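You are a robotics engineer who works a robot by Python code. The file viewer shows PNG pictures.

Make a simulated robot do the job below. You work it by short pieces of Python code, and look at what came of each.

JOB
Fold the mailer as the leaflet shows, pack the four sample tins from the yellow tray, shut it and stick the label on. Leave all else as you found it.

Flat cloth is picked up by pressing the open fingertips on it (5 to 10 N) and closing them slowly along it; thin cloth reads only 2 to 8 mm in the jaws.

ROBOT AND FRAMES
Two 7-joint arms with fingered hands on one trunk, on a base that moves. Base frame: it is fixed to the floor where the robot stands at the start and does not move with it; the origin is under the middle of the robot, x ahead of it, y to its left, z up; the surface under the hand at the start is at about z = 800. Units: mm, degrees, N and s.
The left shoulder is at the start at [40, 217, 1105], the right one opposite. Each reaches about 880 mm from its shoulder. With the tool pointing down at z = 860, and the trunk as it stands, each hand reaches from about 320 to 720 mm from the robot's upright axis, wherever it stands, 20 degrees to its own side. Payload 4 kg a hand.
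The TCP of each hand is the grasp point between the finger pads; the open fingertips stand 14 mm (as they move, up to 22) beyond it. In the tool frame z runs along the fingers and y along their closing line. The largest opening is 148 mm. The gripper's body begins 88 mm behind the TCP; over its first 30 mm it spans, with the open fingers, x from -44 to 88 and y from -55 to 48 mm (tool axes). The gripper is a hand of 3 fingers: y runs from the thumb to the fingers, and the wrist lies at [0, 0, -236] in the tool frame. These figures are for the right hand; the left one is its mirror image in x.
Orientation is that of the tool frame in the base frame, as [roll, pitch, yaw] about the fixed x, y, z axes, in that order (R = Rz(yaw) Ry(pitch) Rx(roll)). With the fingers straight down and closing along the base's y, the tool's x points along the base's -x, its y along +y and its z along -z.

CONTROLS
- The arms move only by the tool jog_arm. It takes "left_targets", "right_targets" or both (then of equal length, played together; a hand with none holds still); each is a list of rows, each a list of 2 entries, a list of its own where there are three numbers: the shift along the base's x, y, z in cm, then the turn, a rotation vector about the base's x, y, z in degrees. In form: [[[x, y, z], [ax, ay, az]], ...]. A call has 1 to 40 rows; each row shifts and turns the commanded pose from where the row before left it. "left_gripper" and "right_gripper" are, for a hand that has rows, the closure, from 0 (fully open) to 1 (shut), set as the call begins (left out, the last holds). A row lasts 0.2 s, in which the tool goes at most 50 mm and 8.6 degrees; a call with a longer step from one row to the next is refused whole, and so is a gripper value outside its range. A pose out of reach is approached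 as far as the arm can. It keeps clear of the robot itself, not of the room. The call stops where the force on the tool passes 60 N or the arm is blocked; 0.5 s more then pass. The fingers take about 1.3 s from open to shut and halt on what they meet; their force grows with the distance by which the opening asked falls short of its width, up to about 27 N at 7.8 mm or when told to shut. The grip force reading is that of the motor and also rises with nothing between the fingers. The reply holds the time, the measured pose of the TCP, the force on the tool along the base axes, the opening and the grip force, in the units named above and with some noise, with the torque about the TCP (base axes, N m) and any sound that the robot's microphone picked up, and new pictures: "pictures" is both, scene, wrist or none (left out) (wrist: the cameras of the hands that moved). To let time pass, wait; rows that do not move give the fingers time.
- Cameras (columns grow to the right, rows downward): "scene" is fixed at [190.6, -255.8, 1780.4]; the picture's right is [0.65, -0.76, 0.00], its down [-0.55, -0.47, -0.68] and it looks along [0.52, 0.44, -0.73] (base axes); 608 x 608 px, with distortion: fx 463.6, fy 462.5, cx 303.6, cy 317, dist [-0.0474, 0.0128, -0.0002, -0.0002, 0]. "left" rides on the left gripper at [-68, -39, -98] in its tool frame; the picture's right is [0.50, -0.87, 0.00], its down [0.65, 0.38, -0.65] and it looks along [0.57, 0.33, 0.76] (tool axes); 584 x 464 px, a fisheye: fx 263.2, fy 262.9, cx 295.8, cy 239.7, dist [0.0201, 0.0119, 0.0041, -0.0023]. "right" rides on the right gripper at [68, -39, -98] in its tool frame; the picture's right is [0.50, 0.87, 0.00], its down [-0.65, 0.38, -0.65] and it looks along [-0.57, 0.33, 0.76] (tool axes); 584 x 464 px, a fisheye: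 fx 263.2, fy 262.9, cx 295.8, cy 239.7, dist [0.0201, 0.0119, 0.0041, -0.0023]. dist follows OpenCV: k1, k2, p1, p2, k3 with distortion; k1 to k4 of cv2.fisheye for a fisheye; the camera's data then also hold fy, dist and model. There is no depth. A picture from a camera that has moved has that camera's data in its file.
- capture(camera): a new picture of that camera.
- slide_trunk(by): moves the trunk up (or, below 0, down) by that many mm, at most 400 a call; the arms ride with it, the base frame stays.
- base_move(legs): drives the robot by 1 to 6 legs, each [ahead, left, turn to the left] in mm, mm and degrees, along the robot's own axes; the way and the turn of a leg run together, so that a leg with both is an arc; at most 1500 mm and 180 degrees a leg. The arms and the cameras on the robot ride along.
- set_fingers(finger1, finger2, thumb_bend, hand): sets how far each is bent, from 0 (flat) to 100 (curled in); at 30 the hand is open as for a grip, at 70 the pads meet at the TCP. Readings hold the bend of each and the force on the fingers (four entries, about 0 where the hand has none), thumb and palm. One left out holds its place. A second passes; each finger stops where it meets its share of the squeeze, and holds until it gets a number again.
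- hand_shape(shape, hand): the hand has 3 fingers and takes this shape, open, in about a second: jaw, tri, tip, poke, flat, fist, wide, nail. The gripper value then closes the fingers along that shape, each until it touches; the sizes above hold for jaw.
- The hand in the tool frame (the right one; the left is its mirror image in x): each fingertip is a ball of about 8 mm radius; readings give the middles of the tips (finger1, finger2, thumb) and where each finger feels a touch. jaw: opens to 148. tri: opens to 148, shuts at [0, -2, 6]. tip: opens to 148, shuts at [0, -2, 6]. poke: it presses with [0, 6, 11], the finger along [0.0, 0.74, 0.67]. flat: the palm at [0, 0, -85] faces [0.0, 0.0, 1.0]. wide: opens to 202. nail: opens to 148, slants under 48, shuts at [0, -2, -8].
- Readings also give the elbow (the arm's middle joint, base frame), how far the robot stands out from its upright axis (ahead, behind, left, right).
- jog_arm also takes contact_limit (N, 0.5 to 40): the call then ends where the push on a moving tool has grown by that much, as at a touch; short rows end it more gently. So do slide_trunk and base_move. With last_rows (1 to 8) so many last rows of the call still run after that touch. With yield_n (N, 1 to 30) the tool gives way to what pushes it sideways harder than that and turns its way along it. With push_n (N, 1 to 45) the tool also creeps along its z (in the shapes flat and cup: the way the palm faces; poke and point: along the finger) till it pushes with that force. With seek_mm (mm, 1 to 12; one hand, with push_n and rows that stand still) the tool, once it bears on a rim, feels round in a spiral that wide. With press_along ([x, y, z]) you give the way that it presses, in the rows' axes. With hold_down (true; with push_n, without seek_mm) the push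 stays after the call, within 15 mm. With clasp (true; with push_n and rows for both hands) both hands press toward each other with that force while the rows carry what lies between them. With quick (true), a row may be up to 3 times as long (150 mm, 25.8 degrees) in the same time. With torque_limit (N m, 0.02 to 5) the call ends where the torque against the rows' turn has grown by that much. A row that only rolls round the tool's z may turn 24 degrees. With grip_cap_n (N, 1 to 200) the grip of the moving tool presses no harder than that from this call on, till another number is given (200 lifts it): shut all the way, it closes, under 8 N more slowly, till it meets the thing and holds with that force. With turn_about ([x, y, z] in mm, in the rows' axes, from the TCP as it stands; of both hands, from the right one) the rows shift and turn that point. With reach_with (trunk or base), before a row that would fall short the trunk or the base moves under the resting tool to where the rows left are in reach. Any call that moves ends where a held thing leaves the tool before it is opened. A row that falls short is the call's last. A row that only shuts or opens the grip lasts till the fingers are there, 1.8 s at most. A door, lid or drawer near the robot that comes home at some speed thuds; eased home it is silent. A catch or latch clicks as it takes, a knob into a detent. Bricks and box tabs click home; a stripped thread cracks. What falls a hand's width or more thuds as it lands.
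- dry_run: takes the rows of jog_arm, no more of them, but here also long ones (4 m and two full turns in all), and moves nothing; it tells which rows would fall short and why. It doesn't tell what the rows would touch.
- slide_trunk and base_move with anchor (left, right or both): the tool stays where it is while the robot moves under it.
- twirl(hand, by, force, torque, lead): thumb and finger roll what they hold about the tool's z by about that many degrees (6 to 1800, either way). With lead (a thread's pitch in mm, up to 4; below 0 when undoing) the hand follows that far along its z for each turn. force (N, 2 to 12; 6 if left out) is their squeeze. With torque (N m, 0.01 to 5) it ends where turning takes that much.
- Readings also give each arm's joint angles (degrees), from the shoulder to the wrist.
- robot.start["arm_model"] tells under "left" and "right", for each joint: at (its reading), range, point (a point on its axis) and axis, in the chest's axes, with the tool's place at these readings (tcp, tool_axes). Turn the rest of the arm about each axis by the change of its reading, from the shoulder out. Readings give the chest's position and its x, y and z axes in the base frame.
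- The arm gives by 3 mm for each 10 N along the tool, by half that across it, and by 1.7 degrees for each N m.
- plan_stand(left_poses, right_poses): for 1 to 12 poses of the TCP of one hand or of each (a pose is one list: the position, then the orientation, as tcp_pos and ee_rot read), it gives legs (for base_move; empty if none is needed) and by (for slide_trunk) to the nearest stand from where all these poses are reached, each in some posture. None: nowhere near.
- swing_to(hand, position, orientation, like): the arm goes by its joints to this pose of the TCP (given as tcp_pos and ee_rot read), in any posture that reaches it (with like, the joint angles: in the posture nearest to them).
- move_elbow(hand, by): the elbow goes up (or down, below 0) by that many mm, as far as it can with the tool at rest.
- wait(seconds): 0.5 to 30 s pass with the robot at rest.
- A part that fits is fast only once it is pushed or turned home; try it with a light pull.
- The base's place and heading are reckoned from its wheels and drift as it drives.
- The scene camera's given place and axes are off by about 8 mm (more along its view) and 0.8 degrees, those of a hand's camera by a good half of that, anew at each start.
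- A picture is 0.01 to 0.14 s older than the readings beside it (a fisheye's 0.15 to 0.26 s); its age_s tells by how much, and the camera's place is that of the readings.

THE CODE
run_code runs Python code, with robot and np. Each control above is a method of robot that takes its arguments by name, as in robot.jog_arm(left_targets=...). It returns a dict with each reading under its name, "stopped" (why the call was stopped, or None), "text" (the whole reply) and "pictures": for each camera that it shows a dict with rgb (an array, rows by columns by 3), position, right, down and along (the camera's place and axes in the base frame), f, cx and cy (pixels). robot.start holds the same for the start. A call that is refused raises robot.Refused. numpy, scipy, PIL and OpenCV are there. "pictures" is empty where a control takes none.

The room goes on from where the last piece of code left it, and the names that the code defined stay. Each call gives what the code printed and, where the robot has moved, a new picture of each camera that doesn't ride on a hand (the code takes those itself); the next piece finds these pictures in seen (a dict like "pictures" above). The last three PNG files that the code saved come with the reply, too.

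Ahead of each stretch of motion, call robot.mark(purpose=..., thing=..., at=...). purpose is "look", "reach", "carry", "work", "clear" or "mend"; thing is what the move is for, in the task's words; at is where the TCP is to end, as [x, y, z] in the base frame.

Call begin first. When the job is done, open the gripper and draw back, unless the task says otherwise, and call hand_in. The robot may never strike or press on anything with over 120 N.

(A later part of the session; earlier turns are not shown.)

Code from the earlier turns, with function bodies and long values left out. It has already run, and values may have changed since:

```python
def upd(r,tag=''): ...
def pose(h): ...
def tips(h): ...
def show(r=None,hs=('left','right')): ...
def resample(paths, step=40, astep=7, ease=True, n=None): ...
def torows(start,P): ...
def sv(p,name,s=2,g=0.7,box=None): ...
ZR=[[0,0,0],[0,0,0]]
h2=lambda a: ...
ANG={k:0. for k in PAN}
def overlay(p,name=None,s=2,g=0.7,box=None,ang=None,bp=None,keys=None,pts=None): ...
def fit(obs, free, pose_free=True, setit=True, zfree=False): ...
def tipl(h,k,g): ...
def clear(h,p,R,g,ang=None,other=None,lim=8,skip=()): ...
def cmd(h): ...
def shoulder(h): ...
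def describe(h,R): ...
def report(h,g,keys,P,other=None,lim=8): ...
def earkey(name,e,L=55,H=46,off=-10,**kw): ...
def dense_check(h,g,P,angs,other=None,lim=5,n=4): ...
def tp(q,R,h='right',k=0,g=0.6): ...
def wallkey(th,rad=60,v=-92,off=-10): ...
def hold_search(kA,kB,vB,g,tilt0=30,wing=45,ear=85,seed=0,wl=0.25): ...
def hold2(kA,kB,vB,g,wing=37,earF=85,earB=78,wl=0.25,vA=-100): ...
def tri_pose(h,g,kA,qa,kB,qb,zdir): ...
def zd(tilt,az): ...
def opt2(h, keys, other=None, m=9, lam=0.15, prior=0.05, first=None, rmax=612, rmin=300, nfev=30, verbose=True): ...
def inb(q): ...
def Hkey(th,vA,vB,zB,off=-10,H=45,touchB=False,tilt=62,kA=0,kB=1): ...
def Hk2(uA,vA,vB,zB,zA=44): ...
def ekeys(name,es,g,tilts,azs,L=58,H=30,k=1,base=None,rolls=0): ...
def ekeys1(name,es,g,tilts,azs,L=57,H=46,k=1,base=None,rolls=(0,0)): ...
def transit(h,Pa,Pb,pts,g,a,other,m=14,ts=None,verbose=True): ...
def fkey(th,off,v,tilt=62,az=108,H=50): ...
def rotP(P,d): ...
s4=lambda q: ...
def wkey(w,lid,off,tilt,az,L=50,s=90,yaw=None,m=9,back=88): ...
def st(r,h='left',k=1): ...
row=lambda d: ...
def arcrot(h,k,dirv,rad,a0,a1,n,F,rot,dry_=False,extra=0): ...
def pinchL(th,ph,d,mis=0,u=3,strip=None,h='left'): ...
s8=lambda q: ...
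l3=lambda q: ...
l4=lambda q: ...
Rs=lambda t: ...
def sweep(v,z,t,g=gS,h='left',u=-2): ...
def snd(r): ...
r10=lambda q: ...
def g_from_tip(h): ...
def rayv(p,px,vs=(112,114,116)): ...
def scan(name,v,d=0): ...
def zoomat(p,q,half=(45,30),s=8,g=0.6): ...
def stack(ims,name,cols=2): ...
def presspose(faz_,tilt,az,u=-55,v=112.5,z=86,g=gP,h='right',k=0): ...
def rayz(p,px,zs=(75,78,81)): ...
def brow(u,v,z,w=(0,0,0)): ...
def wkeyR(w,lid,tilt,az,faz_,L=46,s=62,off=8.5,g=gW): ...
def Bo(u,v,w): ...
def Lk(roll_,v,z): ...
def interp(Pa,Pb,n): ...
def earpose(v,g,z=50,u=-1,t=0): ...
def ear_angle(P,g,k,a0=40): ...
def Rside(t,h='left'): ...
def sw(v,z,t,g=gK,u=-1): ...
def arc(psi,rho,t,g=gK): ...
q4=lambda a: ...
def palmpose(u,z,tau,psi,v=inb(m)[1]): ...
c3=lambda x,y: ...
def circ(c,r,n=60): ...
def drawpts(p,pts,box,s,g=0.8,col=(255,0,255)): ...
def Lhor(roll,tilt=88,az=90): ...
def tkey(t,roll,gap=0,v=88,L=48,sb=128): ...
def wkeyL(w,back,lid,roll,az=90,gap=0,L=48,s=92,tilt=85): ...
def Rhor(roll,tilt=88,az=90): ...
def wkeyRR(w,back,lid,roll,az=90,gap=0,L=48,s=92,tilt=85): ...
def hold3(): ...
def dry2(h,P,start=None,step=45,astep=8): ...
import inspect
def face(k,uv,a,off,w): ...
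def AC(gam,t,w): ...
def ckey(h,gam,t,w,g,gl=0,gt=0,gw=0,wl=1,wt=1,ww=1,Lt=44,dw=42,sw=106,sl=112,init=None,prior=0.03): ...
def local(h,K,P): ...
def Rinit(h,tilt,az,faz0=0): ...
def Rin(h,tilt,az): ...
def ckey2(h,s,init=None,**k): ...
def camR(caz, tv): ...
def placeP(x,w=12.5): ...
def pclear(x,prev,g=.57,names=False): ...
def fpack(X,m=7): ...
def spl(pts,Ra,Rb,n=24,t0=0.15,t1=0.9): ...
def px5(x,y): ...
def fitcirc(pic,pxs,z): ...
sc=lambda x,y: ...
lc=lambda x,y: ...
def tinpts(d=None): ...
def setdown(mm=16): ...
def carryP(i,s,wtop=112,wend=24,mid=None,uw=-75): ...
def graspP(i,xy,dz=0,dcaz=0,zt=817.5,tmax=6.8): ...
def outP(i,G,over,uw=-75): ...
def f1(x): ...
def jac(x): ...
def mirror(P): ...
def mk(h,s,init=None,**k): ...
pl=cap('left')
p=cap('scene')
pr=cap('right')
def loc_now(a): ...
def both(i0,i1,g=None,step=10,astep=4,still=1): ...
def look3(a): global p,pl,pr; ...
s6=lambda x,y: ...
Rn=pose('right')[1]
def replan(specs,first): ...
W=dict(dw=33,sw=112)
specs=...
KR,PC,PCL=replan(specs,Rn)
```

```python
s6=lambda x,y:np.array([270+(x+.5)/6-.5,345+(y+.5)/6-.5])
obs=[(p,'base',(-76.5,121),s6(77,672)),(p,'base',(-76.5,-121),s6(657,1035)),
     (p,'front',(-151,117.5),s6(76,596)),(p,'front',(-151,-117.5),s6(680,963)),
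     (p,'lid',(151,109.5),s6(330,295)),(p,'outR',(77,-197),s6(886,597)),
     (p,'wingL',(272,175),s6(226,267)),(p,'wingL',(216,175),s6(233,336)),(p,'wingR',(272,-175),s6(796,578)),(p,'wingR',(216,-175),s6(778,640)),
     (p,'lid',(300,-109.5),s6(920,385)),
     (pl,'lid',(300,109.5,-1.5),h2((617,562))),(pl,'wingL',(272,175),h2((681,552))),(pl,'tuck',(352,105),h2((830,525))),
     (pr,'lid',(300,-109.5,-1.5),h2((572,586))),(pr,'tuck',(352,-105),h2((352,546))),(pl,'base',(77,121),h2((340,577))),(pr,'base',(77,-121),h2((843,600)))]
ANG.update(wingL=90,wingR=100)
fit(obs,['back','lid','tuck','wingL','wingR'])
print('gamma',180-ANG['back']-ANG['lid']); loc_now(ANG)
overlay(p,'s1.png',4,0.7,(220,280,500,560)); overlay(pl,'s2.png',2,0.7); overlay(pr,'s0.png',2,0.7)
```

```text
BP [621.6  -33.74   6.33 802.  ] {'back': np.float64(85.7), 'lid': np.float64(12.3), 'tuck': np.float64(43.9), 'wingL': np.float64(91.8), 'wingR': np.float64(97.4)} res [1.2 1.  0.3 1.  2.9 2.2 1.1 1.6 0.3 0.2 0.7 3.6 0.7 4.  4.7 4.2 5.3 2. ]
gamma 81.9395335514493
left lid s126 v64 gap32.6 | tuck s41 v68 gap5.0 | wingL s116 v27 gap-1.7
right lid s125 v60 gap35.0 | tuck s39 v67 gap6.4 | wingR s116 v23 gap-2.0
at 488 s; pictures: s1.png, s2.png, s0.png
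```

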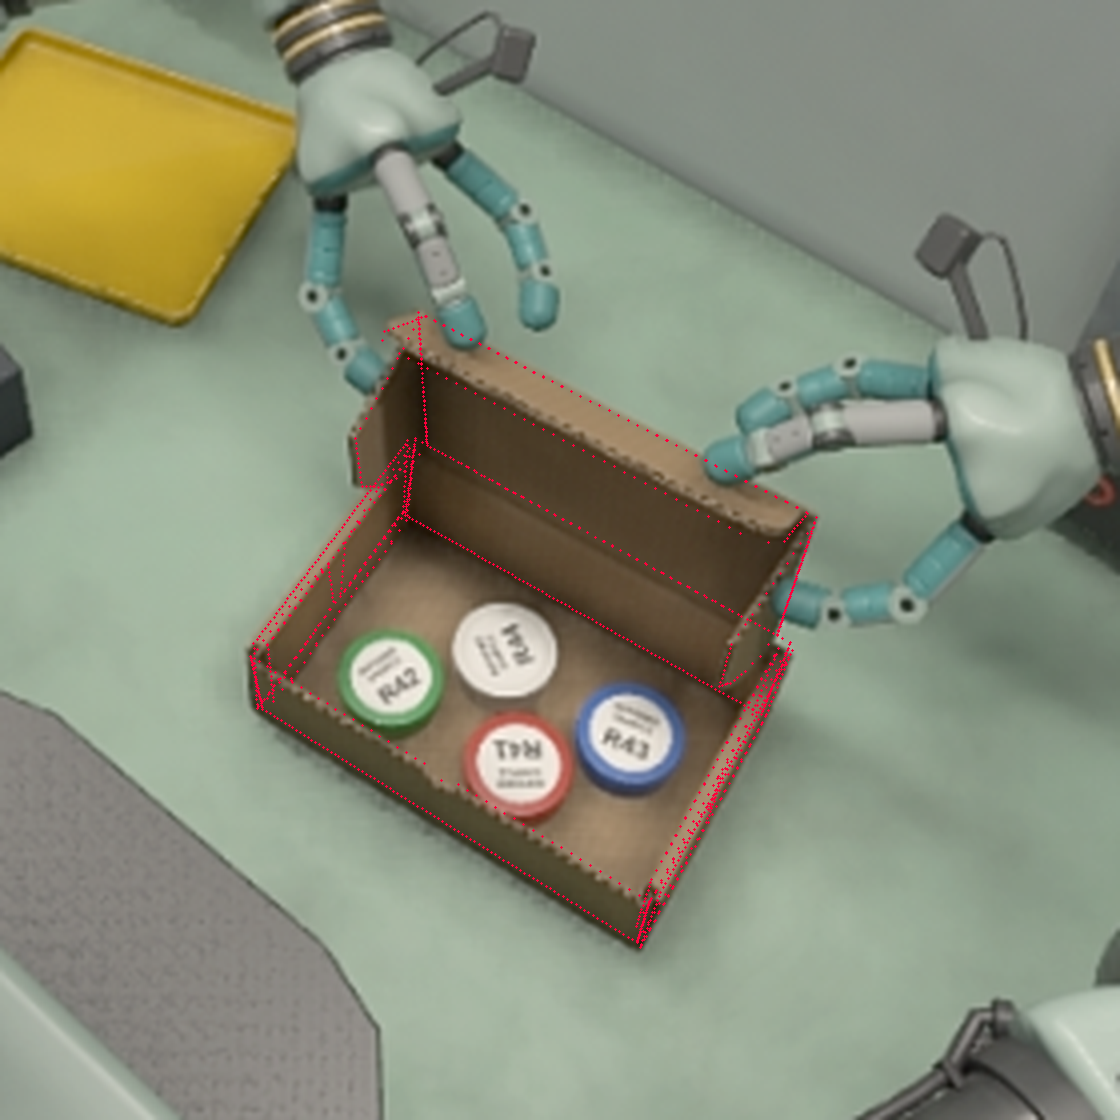

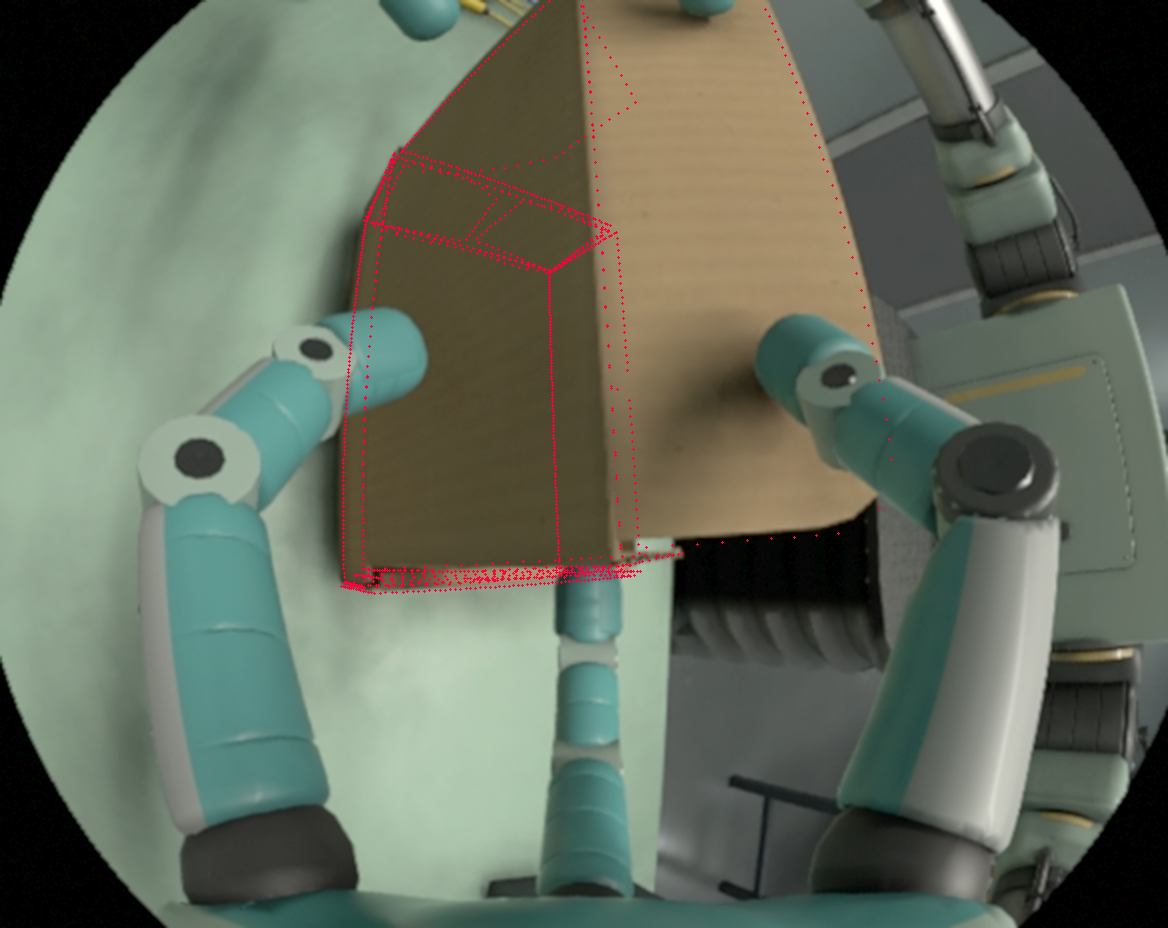

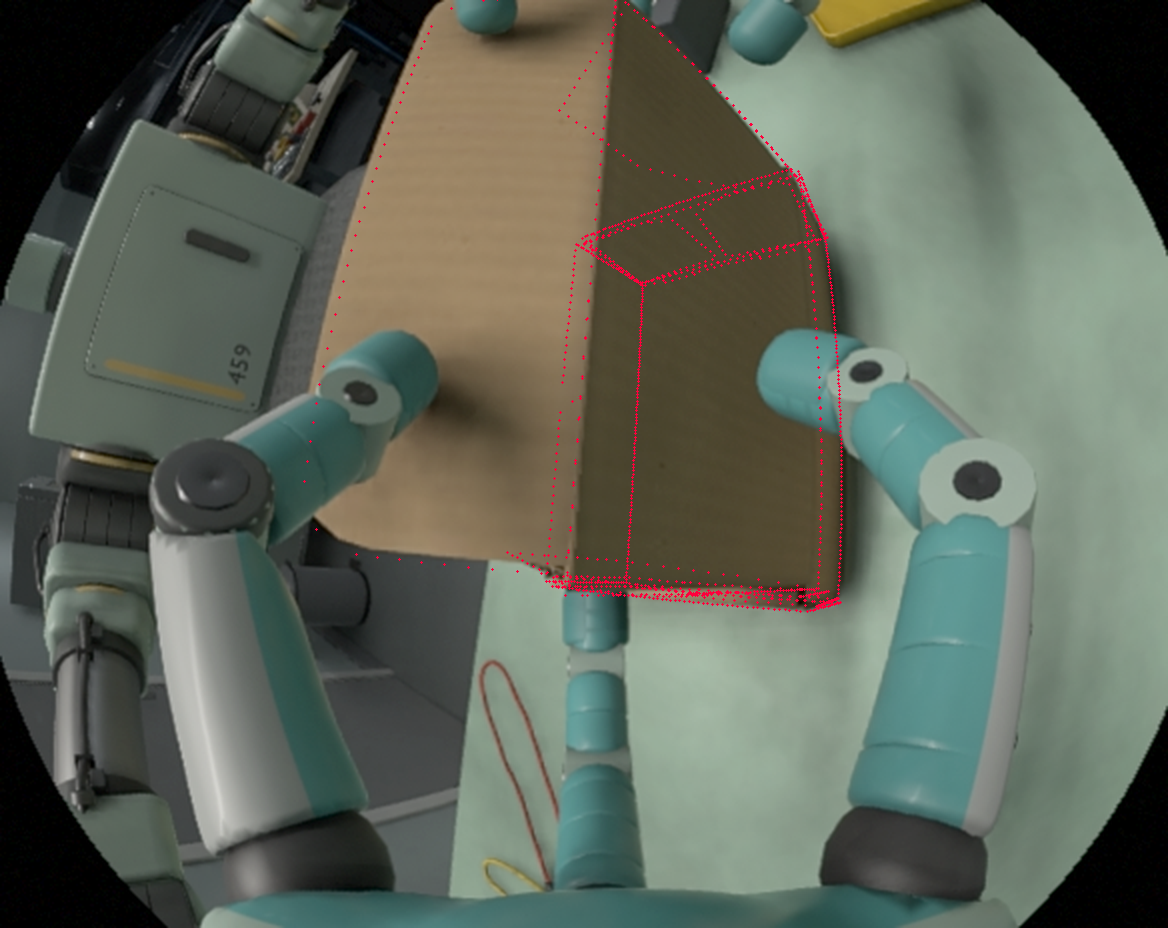

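```python
def replan(specs,first,rmin=300):
    KR=[mk('right',s,Rin('right',*i) if i else None,**k) for s,i,k in specs]
    PC=opt2('right',KR,lam=0.04,first=first,verbose=False,rmin=rmin)
    PCL=[mirror(P) for P in PC]
    for K,P,Q in zip(KR,PC,PCL):
        print('gam %.0f t %.0f w %.0f g %.2f'%(180-K['a']['back']-K['a']['lid'],K['a']['tuck'],K['a']['wingR'],K['g']),describe('right',P[1]),local('right',K,P),[inb(P[0]+P[1]@tipl('right',k,K['g'])).round().astype(int).tolist() for k in range(3)],
              'reach',round(np.linalg.norm(P[0]-236*P[1][:,2]-shoulder('right'))),round(np.linalg.norm(Q[0]-236*Q[1][:,2]-shoulder('left'))),[c for c in clear('left',*Q,K['g'],K['a'],('right',)+P+(K['g'],),4) if not c.split('/')[1].startswith(('f0T','f1T','f2T')) or c.startswith(('strip','in','out','front'))])
    return KR,PC,PCL
Rn=pose('right')[1]; W=dict(dw=26,sw=114)
specs=[((79,46,98,.43,0,0,-1.5),(58,305),dict(wl=.02,prior=.06,Lt=46,dw=25.5,sw=116)),
       ((72,60,98,.47,0,0,-1.5),(50,305),dict(wl=.02,prior=.05,Lt=46,dw=26,sw=115)),
       ((62,77,97,.51,3,0,-1.5),(42,295),dict(wl=.05,prior=.04,Lt=46,**W)),
       ((50,92,96,.53,1,0,-1.5),None,dict(wl=.4,Lt=46,sl=104,**W)),
       ((40,100,96,.53,0,0,-1.5),None,dict(Lt=46,sl=104,**W)),
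       ((31,104,96,.53,0,0,-1.5),None,dict(Lt=46,sl=104,**W)),
       ((22,102,95,.53,0,0,-1.5),None,dict(Lt=45,sl=104,**W))]
KR,PC,PCL=replan(specs,Rn,310)
print([inb(np.array(t)).round(1).tolist() for t in tips('right')],[inb(np.array(t)).round(1).tolist() for t in tips('left')])
print(dry2('left',PCL)); print(dry2('right',PC))
```

```text
gam 79 t 46 w 98 g 0.43 tilt 55 az 308 lid s127 v56 gap27.4 | tuck s45 v63 gap-0.0 | wingR s116 v27 gap-1.5 [[93, -56, 207], [32, -114, 184], [20, -63, 254]] reach 584 528 []
gam 72 t 60 w 98 g 0.47 tilt 46 az 308 lid s125 v54 gap17.5 | tuck s44 v62 gap-0.0 | wingR s116 v28 gap-1.5 [[68, -54, 202], [18, -114, 177], [-6, -62, 235]] reach 546 496 []
gam 62 t 77 w 97 g 0.51 tilt 33 az 298 lid s120 v54 gap9.2 | tuck s44 v60 gap-0.1 | wingR s115 v28 gap-1.5 [[41, -54, 190], [1, -114, 164], [-34, -60, 205]] reach 481 440 []
gam 50 t 92 w 96 g 0.53 tilt 18 az 283 lid s108 v52 gap0.9 | tuck s45 v56 gap-0.1 | wingR s115 v27 gap-1.5 [[19, -52, 165], [-14, -115, 146], [-54, -56, 166]] reach 419 399 ['HAND cam/cam 23']
gam 40 t 100 w 96 g 0.53 tilt 16 az 243 lid s102 v52 gap0.0 | tuck s46 v53 gap-0.0 | wingR s114 v27 gap-1.5 [[9, -52, 148], [-24, -115, 128], [-64, -53, 136]] reach 361 354 ['HAND cam/cam 0']
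gam 31 t 104 w 96 g 0.53 tilt 22 az 218 lid s99 v52 gap0.1 | tuck s46 v51 gap0.0 | wingR s114 v27 gap-1.5 [[1, -52, 135], [-31, -115, 110], [-69, -51, 111]] reach 311 314 ['HAND cam/cam -9']
gam 22 t 102 w 95 g 0.53 tilt 24 az 227 lid s95 v51 gap-0.5 | tuck s39 v56 gap-0.2 | wingR s108 v25 gap-1.5 [[-3, -51, 119], [-28, -115, 92], [-73, -56, 94]] reach 310 305 ['HAND cam/cam 10']
[[107.6, -60.1, 205.4], [41.1, -114.0, 186.5], [39.1, -67.2, 259.5]] [[105.1, 64.0, 206.1], [37.8, 116.4, 185.9], [37.2, 67.8, 259.3]]
every row is in reach
every row is in reach
at 488 s; pictures: scene
```

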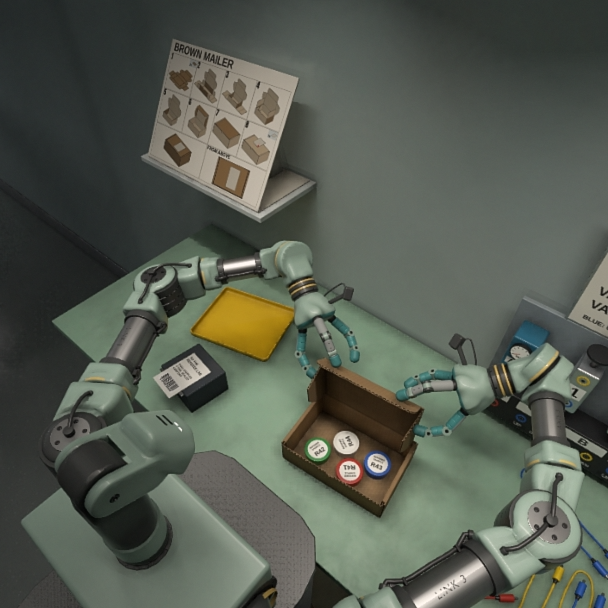

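```python
src=inspect.getsource(opt2).replace('def opt2(','def opt3(').replace("r=[v,[max(0,d-rmax,rmin-d)]","vv_=(X-B(0,0,0))@boxR()[:,1]; r=[np.maximum(0,vv_+S[:,3]+K.get('mid',15)),v,[max(0,d-rmax,rmin-d)]")
exec(src)
def replan(specs,first,rmin=300):
    KR=[mk('right',s,Rin('right',*i) if i else None,**k) for s,i,k in specs]
    PC=opt3('right',KR,lam=0.04,first=first,verbose=False,rmin=rmin)
    PCL=[mirror(P) for P in PC]
    for K,P,Q in zip(KR,PC,PCL):
        print('gam %.0f t %.0f w %.0f g %.2f'%(180-K['a']['back']-K['a']['lid'],K['a']['tuck'],K['a']['wingR'],K['g']),describe('right',P[1]),local('right',K,P),[inb(P[0]+P[1]@tipl('right',k,K['g'])).round().astype(int).tolist() for k in range(3)],
              'reach',round(np.linalg.norm(P[0]-236*P[1][:,2]-shoulder('right'))),round(np.linalg.norm(Q[0]-236*Q[1][:,2]-shoulder('left'))),[c for c in clear('left',*Q,K['g'],K['a'],('right',)+P+(K['g'],),4) if not c.split('/')[1].startswith(('f0T','f1T','f2T')) or c.startswith(('strip','in','out','front'))])
    return KR,PC,PCL
W=dict(dw=27,sw=114)
specs=[((79,46,98,.46,0,0,-1.5),(58,305),dict(wl=.02,prior=.06,Lt=41,dw=25.5,sw=116)),
       ((72,60,98,.51,0,0,-1.5),(50,305),dict(wl=.02,prior=.05,Lt=41,dw=26,sw=115)),
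       ((62,77,97,.55,3,0,-1.5),(42,295),dict(wl=.05,prior=.04,Lt=41,**W)),
       ((50,92,96,.58,1,0,-1.5),None,dict(wl=.4,Lt=41,sl=108,**W)),
       ((40,100,96,.58,0,0,-1.5),None,dict(Lt=41,sl=108,**W)),
       ((31,104,96,.58,0,0,-1.5),None,dict(Lt=41,sl=108,**W)),
       ((22,102,95,.58,0,0,-1.5),None,dict(Lt=41,sl=108,**W))]
KR,PC,PCL=replan(specs,Rn,296)
print(dry2('left',PCL)); print(dry2('right',PC))
```

```text
gam 79 t 46 w 98 g 0.46 tilt 56 az 307 lid s125 v61 gap26.7 | tuck s40 v65 gap-0.0 | wingR s116 v26 gap-1.5 [[93, -61, 205], [32, -114, 184], [24, -65, 251]] reach 584 527 []
gam 72 t 60 w 98 g 0.51 tilt 47 az 307 lid s124 v60 gap16.2 | tuck s39 v64 gap-0.1 | wingR s118 v28 gap-1.5 [[67, -60, 201], [17, -114, 179], [-1, -64, 234]] reach 548 497 []
gam 62 t 77 w 97 g 0.55 tilt 36 az 297 lid s120 v61 gap8.3 | tuck s39 v63 gap-0.1 | wingR s117 v30 gap-1.5 [[41, -61, 189], [-1, -114, 164], [-29, -63, 206]] reach 484 438 []
gam 50 t 92 w 96 g 0.58 tilt 23 az 280 lid s113 v60 gap1.1 | tuck s40 v61 gap-0.1 | wingR s116 v29 gap-1.5 [[17, -60, 168], [-16, -114, 146], [-51, -61, 170]] reach 417 387 []
gam 40 t 100 w 96 g 0.58 tilt 21 az 251 lid s107 v59 gap0.1 | tuck s41 v59 gap-0.0 | wingR s115 v28 gap-1.5 [[5, -59, 152], [-26, -115, 127], [-62, -59, 140]] reach 358 339 []
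gam 31 t 104 w 96 g 0.58 tilt 26 az 231 lid s105 v60 gap0.1 | tuck s41 v58 gap0.0 | wingR s113 v28 gap-1.4 [[-4, -60, 137], [-31, -115, 109], [-68, -58, 116]] reach 310 297 ['HAND cam/cam 30']
gam 22 t 102 w 95 g 0.58 tilt 29 az 229 lid s103 v58 gap-0.3 | tuck s37 v62 gap-0.1 | wingR s111 v26 gap-1.5 [[-11, -58, 122], [-31, -115, 92], [-73, -62, 96]] reach 296 282 []
every row is in reach
every row is in reach
at 488 s; pictures: scene
```

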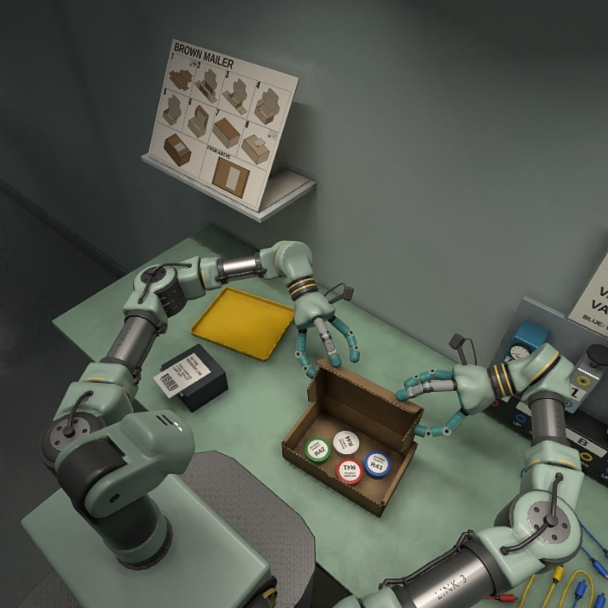

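```python
specs=[((79,46,98,.48,0,0,-1.5),(58,305),dict(wl=.02,prior=.06,Lt=41,dw=25.5,sw=116)),
       ((70,62,98,.48,0,0,-1.5),(48,305),dict(wl=.02,prior=.05,Lt=42,dw=26,sw=115)),
       ((59,81,97,.54,3,0,-1.5),(38,295),dict(wl=.05,prior=.04,Lt=41,**W)),
       ((50,92,96,.58,1,0,-1.5),None,dict(wl=.4,Lt=41,sl=108,**W)),
       ((40,100,96,.58,0,0,-1.5),None,dict(Lt=41,sl=108,**W)),
       ((31,104,96,.58,0,0,-1.5),None,dict(Lt=41,sl=108,**W))]
KR,PC,PCL=replan(specs,Rn,296)
GC={'left':.43,'right':.43}
def rows2(PLs,PRs,g=None,step=8,astep=3.5,still=1,keep=1):
    S={h:cmd(h) for h in('left','right')}; S1={}; pre={}
    for h in S:
        d=np.zeros(3) if g is None else S[h][1]@(tipl(h,keep,GC[h])-tipl(h,keep,g))
        S1[h]=(S[h][0]+d,S[h][1]); pre[h]=[] if g is None else [[(d/10).tolist(),[0,0,0]]]
    Q=resample({'left':[S1['left']]+PLs,'right':[S1['right']]+PRs},step,astep,True)
    return {h+'_targets':pre[h]+torows(S1[h],Q[h])+[ZR]*still for h in S}
def both2(i0,i1,g=None,**k):
    a=rows2(PCL[i0:i1+1],PC[i0:i1+1],g,**k)
    if g is not None: a['left_gripper']=a['right_gripper']=g; GC.update(left=g,right=g)
    r=upd(robot.jog_arm(**a),'close'); show(r); snd(r); loc_now(KR[i1]['a']); return r
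t=robot.dry_run(**rows2(PCL,PC,None,step=12,astep=5,still=0))['text'].split('\n')[0]; print(t)
r=both2(0,1,.48)
look3(KR[1]['a'])
```

```text
gam 79 t 46 w 98 g 0.48 tilt 57 az 311 lid s125 v60 gap22.9 | tuck s40 v68 gap-0.0 | wingR s118 v26 gap-1.5 [[89, -60, 204], [32, -114, 186], [24, -68, 251]] reach 594 538 []
gam 70 t 62 w 98 g 0.48 tilt 44 az 311 lid s120 v53 gap15.4 | tuck s41 v61 gap-0.0 | wingR s116 v27 gap-1.5 [[63, -53, 197], [15, -114, 175], [-9, -61, 230]] reach 547 500 []
gam 59 t 81 w 97 g 0.54 tilt 31 az 301 lid s115 v56 gap5.4 | tuck s40 v62 gap-0.0 | wingR s115 v28 gap-1.5 [[34, -56, 182], [-3, -114, 159], [-37, -62, 197]] reach 479 441 []
gam 50 t 92 w 96 g 0.58 tilt 24 az 281 lid s113 v59 gap0.9 | tuck s41 v63 gap-0.0 | wingR s115 v27 gap-1.5 [[16, -59, 169], [-14, -115, 145], [-51, -63, 169]] reach 419 388 []
gam 40 t 100 w 96 g 0.58 tilt 21 az 252 lid s107 v59 gap0.0 | tuck s41 v60 gap0.0 | wingR s114 v27 gap-1.5 [[5, -59, 152], [-24, -115, 127], [-62, -60, 140]] reach 360 341 []
gam 31 t 104 w 96 g 0.58 tilt 26 az 232 lid s104 v59 gap0.0 | tuck s41 v59 gap0.0 | wingR s113 v27 gap-1.5 [[-3, -59, 137], [-30, -115, 109], [-68, -59, 116]] reach 314 301 ['HAND cam/cam 30']
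every row is in reach
stopped: None | clock 490.4
left p [638.3, 49.6, 1008.4] rot [-137.7, 15.8, 134.7] F [1.1, 5.1, 3.6] T [0.02, 0.15, -0.02] w 69.9 gf 0.6 ff [0.0, 3.0, 0.0, 0.1, 2.8, 0.0]
   tips [[675.0, 30.0, 1000.5], [624.0, 81.6, 979.0], [608.3, 30.0, 1031.5]] q [96.0, 35.9, -86.7, 91.4, -72.2, 90.6, -115.0] bend [52.0, 50.0, 52.0]
right p [654.3, -110.9, 1007.1] rot [-137.5, -16.1, 57.7] F [-1.0, -2.9, -1.1] T [-0.07, 0.04, -0.02] w 77.0 gf 0.0 ff [0.0, 3.8, 0.1, 0.0, 0.3, 0.0]
   tips [[689.3, -80.4, 998.7], [647.5, -146.9, 976.4], [617.2, -96.5, 1033.7]] q [95.5, 34.9, -87.0, 77.3, -80.1, 114.6, -145.0] bend [49.0, 49.0, 49.0]
   > left_touch: [-, [35.2, 19.7, 9.4], [3.1, -41.3, 12.8]]
   > right_touch: [-, [-35.5, 22.3, 7.5], -]
   > left joints allow a turn about the tool's z of: [60.0, -320.0]
   > right joints allow a turn about the tool's z of: [340.0, -20.0]
   > stops so far: 1
left lid s123 v57 gap12.9 | tuck s38 v65 gap-0.5 | wingL s118 v26 gap-0.8
right lid s121 v54 gap14.2 | tuck s43 v62 gap0.9 | wingR s116 v29 gap0.4
at 490 s; pictures: scene, s1.png, s2.png, s0.png
```

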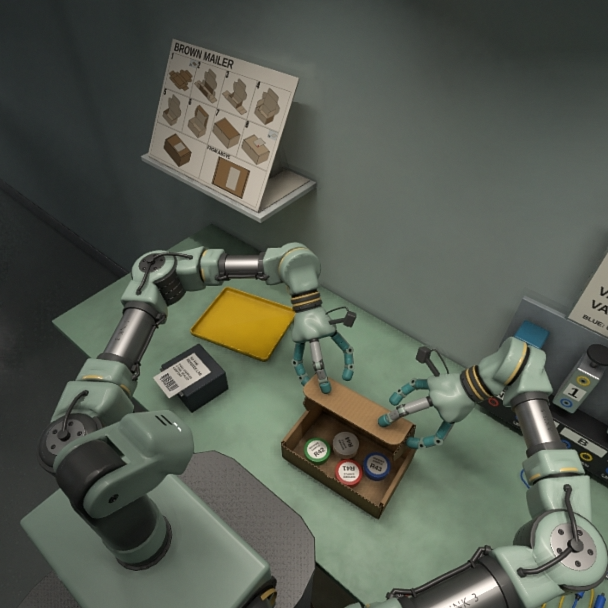

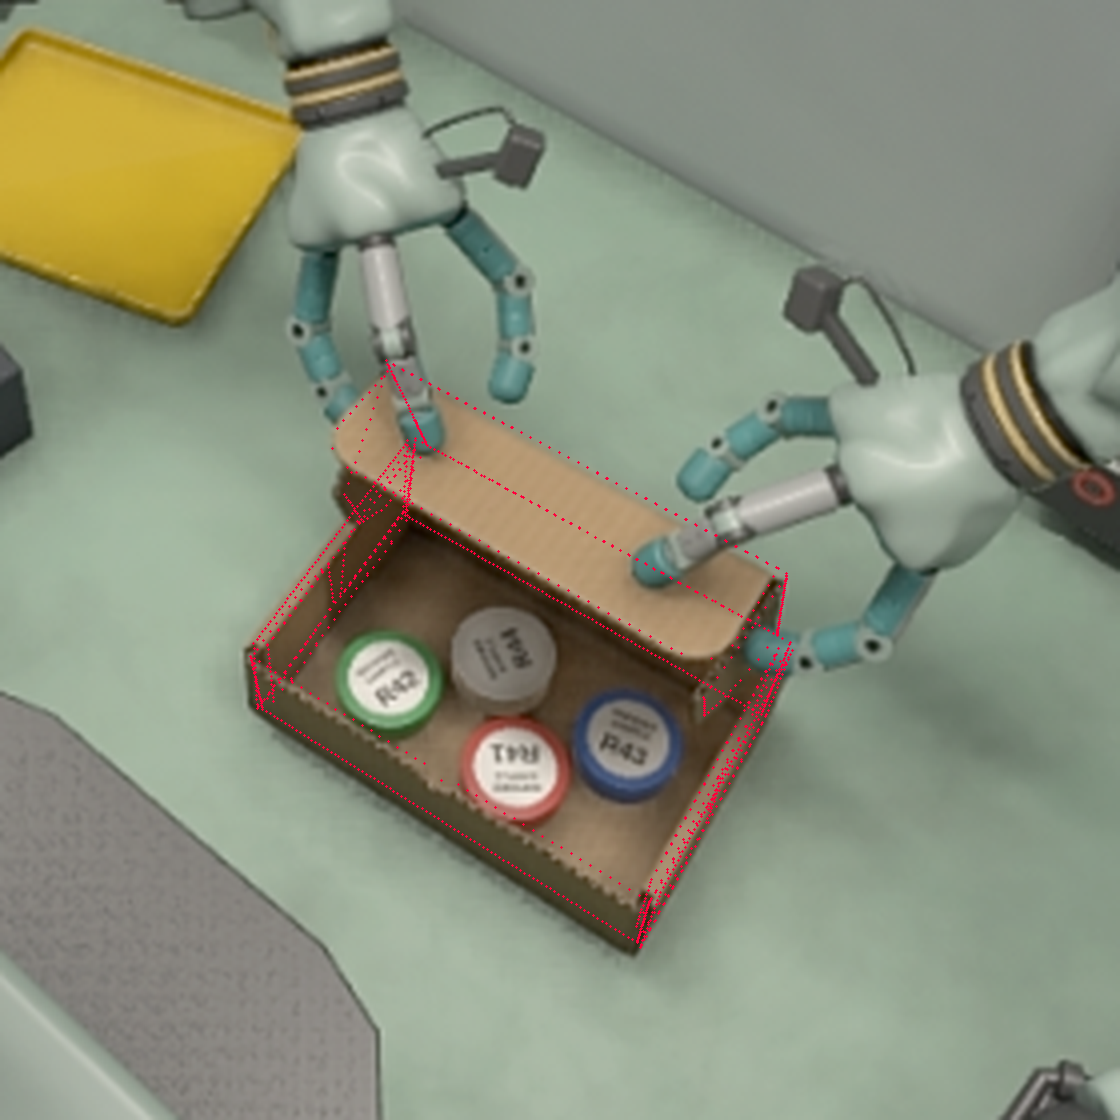

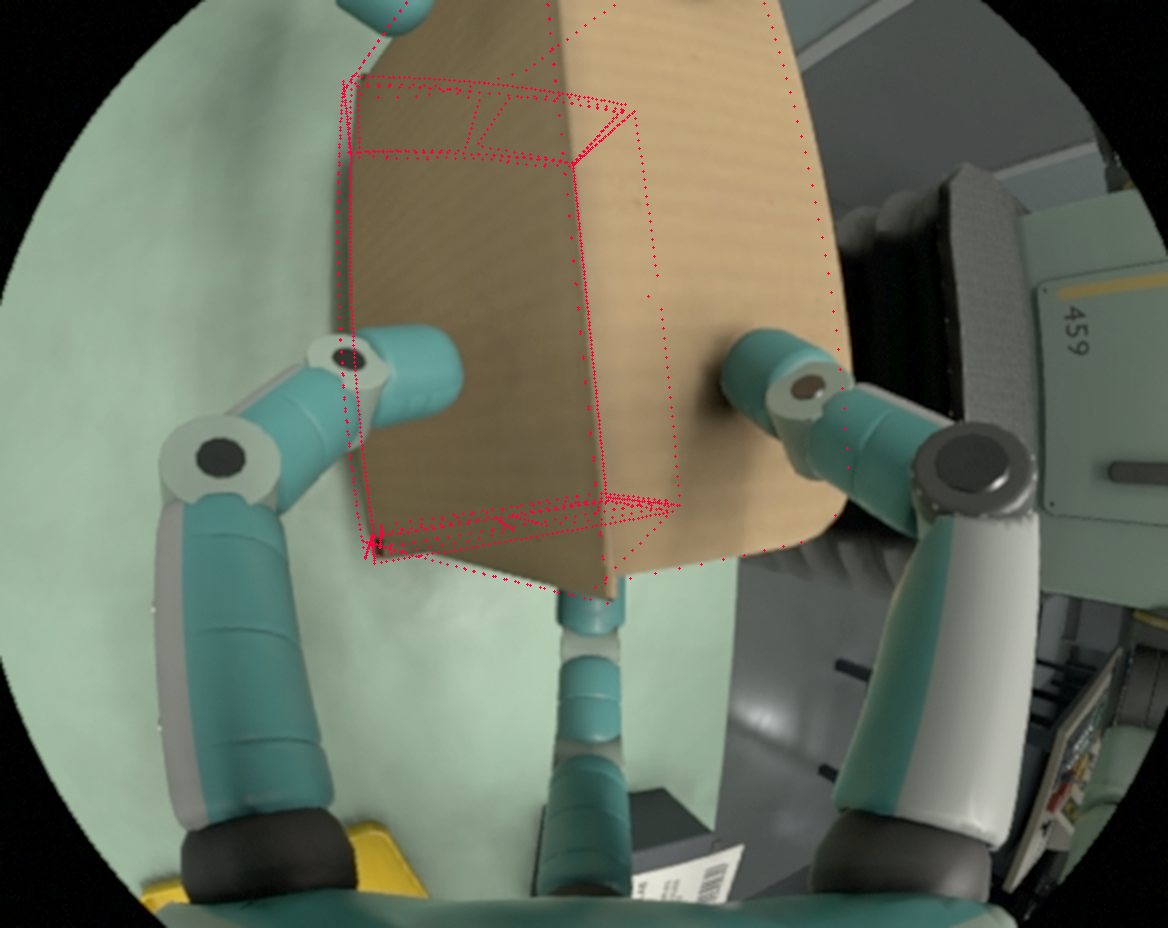

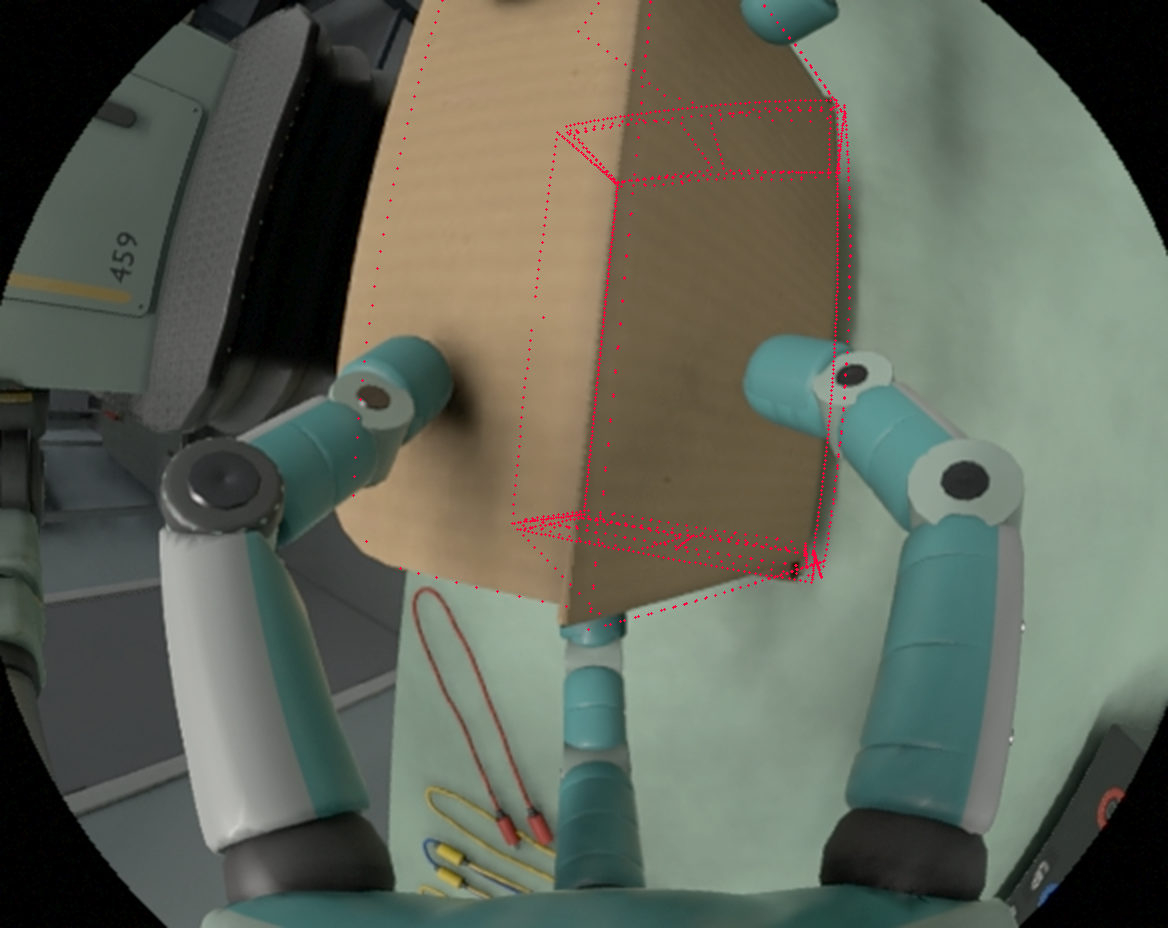

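```python
sv(p,'s1.png',6,0.7,(270,355,450,535))
```

```text
at 490 s; pictures: s1.png
```

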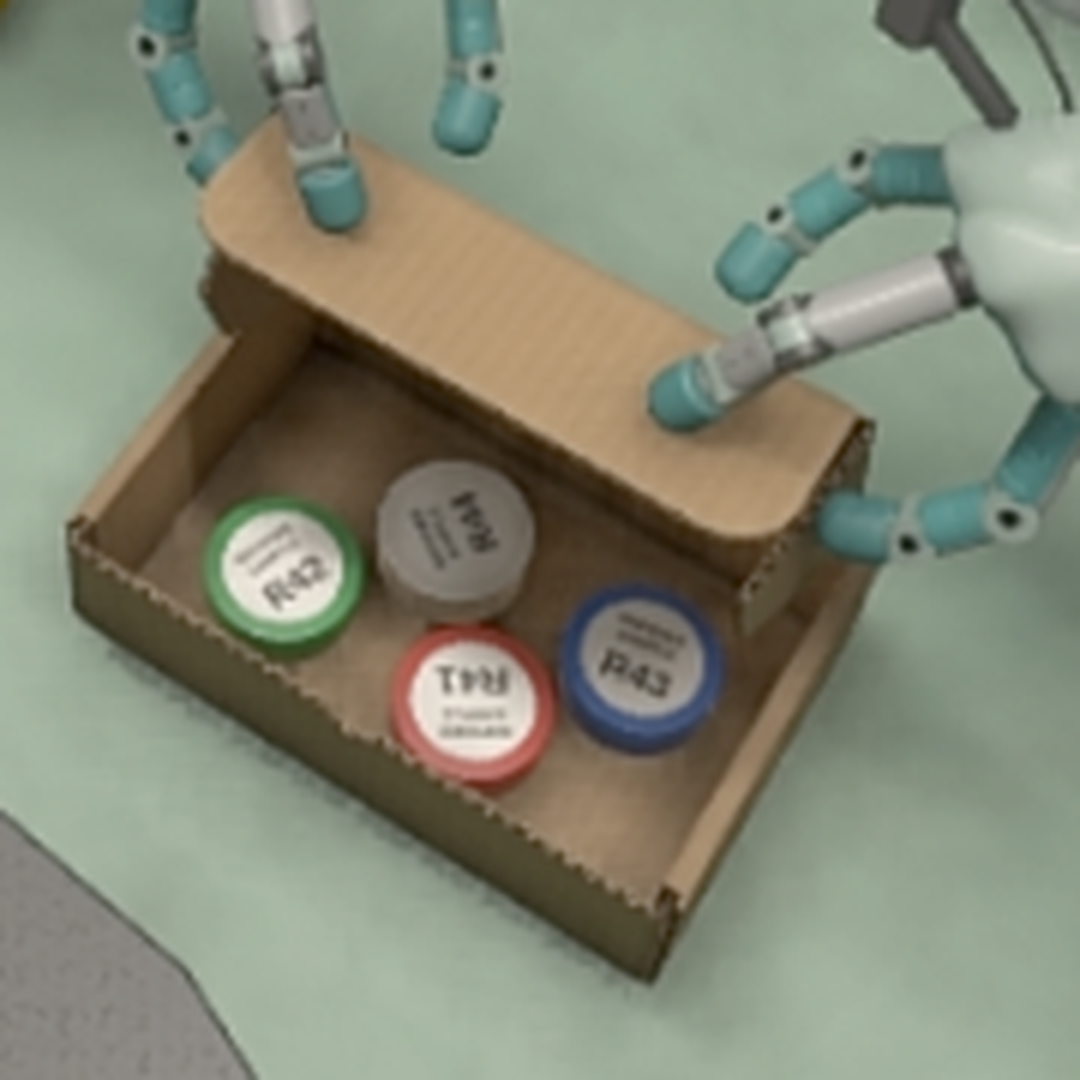

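```python
s6=lambda x,y:np.array([270+(x+.5)/6-.5,355+(y+.5)/6-.5])
obs=[(p,'base',(-76.5,121),s6(75,612)),(p,'base',(-76.5,-121),s6(650,983)),
     (p,'front',(-151,117.5),s6(73,537)),(p,'front',(-151,-117.5),s6(674,912)),
     (p,'outR',(-77,-197),s6(684,900)),(p,'outL',(-77,197),s6(67,524)),
     (p,'wingL',(272,175),s6(202,291)),(p,'wingL',(216,175),s6(224,331)),(p,'wingR',(272,-175),s6(741,594)),(p,'wingR',(216,-175),s6(744,634)),
     (p,'lid',(300,-109.5),s6(871,425)),
     (pl,'lid',(300,109.5,-1.5),h2((612,600))),(pl,'tuck',(352,105),h2((803,543))),
     (pr,'lid',(300,-109.5,-1.5),h2((563,625))),(pr,'tuck',(352,-105),h2((375,560)))]
ANG.update(KR[1]['a'])
fit(obs,['lid','tuck','wingL','wingR'])
print('gamma',180-ANG['back']-ANG['lid']); loc_now(ANG)
W=dict(dw=25,sw=115)
specs=[((59,79,98,.54,3,0,-1.5),(38,298),dict(wl=.05,prior=.04,Lt=41,**W)),
       ((50,91,97,.58,1,0,-1.5),None,dict(wl=.4,Lt=41,sl=108,**W)),
       ((40,100,96,.58,0,0,-1.5),None,dict(Lt=41,sl=108,**W)),
       ((31,104,96,.58,0,0,-1.5),None,dict(Lt=41,sl=108,**W))]
KR,PC,PCL=replan(specs,pose('right')[1],296)
print([inb(np.array(t)).round(1).tolist() for t in tips('right')],[inb(np.array(t)).round(1).tolist() for t in tips('left')])
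```

```text
BP [617.5  -33.99   5.06 802.  ] {'lid': np.float64(24.6), 'tuck': np.float64(60.9), 'wingL': np.float64(93.8), 'wingR': np.float64(99.9)} res [0.5 0.4 0.7 2.6 1.4 1.5 0.7 0.7 2.4 0.5 0.6 0.2 2.6 0.7 2.8]
gamma 69.65948496470094
left lid s122 v59 gap16.2 | tuck s35 v65 gap-0.1 | wingL s118 v25 gap-2.8
right lid s119 v53 gap19.9 | tuck s37 v62 gap1.7 | wingR s114 v22 gap-0.1
gam 59 t 79 w 98 g 0.54 tilt 31 az 303 lid s116 v54 gap5.4 | tuck s40 v62 gap-0.0 | wingR s116 v26 gap-1.5 [[34, -54, 182], [-2, -114, 161], [-37, -62, 198]] reach 477 449 []
gam 50 t 91 w 97 g 0.58 tilt 22 az 282 lid s114 v57 gap0.8 | tuck s40 v63 gap-0.0 | wingR s116 v25 gap-1.5 [[16, -57, 169], [-13, -114, 147], [-51, -63, 170]] reach 415 394 []
gam 40 t 100 w 96 g 0.58 tilt 20 az 250 lid s107 v58 gap0.0 | tuck s41 v61 gap0.0 | wingR s114 v25 gap-1.5 [[5, -58, 152], [-23, -115, 129], [-62, -61, 140]] reach 355 344 ['HAND cam/cam 30']
gam 31 t 104 w 96 g 0.58 tilt 25 az 232 lid s104 v58 gap0.1 | tuck s41 v60 gap0.1 | wingR s112 v26 gap-1.4 [[-3, -58, 137], [-29, -115, 110], [-68, -60, 116]] reach 309 301 ['HAND cam/cam 30']
[[67.5, -52.6, 196.7], [19.9, -115.1, 174.4], [-5.8, -62.2, 231.7]] [[62.9, 58.6, 198.5], [16.7, 114.6, 177.0], [-3.5, 64.6, 229.5]]
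at 490 s; pictures: none, as the robot has not moved
```

```python
GC['left']=.51
r=both2(0,0,.54,still=0)
assert not r['stopped']
GC['left']=.555
r=both2(1,1,.58)
look3(KR[1]['a'])
```

```text
stopped: None | clock 492.4
left p [609.3, 46.5, 986.5] rot [-154.3, 17.3, 125.9] F [-2.3, 2.9, 3.4] T [0.02, 0.15, 0.01] w 67.7 gf 0.2 ff [0.0, 2.3, 0.1, 0.0, 2.7, 0.0]
   tips [[643.2, 25.5, 983.6], [603.4, 82.5, 960.8], [573.9, 26.4, 998.9]] q [100.8, 36.0, -89.9, 105.5, -83.3, 84.8, -105.6] bend [53.0, 50.0, 52.0]
right p [621.9, -113.0, 989.9] rot [-154.5, -17.3, 64.5] F [0.1, -3.0, -0.1] T [0.01, 0.02, 0.01] w 66.1 gf 0.8 ff [0.0, 2.4, 0.0, 0.0, 1.2, 0.1]
   tips [[650.1, -87.3, 986.7], [623.8, -149.2, 965.0], [586.0, -99.8, 1002.6]] q [97.0, 40.8, -85.1, 98.7, -87.9, 101.9, -130.7] bend [54.0, 51.0, 52.0]
   > left_touch: [-, [33.9, 17.6, 9.3], [0.4, -37.9, 10.5]]
   > right_touch: [-, [-32.6, 19.8, 7.9], [-1.5, -34.7, 10.1]]
   > left joints allow a turn about the tool's z of: [60.0, -310.0]
   > right joints allow a turn about the tool's z of: [300.0, -40.0]
   > stops so far: 1
left lid s117 v57 gap2.2 | tuck s42 v64 gap-0.7 | wingL s115 v28 gap2.3
right lid s121 v56 gap1.1 | tuck s40 v63 gap2.5 | wingR s119 v27 gap0.1
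stopped: None | clock 494.6
left p [592.7, 45.7, 970.3] rot [-167.5, 19.0, 122.2] F [-2.5, 3.8, 4.4] T [-0.07, 0.18, -0.04] w 61.1 gf 1.2 ff [0.1, 1.7, 0.0, 0.0, 4.2, 0.0]
   tips [[624.6, 26.0, 973.0], [591.9, 81.5, 949.3], [560.3, 25.9, 971.9]] q [105.4, 36.0, -93.4, 118.2, -94.7, 78.9, -91.6] bend [55.0, 52.0, 54.0]
right p [606.7, -116.2, 968.7] rot [-167.2, -18.6, 67.6] F [-0.2, -3.0, 0.0] T [-0.01, 0.06, 0.03] w 60.4 gf 4.1 ff [0.0, 3.1, 0.0, 0.0, 1.2, 0.0]
   tips [[633.0, -93.5, 970.5], [612.4, -150.7, 947.2], [571.3, -102.0, 971.1]] q [99.2, 44.5, -86.4, 113.1, -95.5, 93.1, -118.8] bend [56.0, 52.0, 53.0]
   > left_touch: [-, [30.5, 16.5, 9.0], [-0.1, -33.9, 10.7]]
   > right_touch: [-, [-29.6, 17.5, 7.7], [0.8, -32.8, 10.4]]
   > left joints allow a turn about the tool's z of: [80.0, -270.0]
   > right joints allow a turn about the tool's z of: [290.0, -50.0]
   > stops so far: 1
left lid s118 v59 gap-0.7 | tuck s41 v65 gap0.0 | wingL s117 v26 gap1.6
right lid s117 v61 gap-3.9 | tuck s42 v64 gap-0.3 | wingR s116 v28 gap0.3
at 495 s; pictures: scene, s1.png, s2.png, s0.png
```

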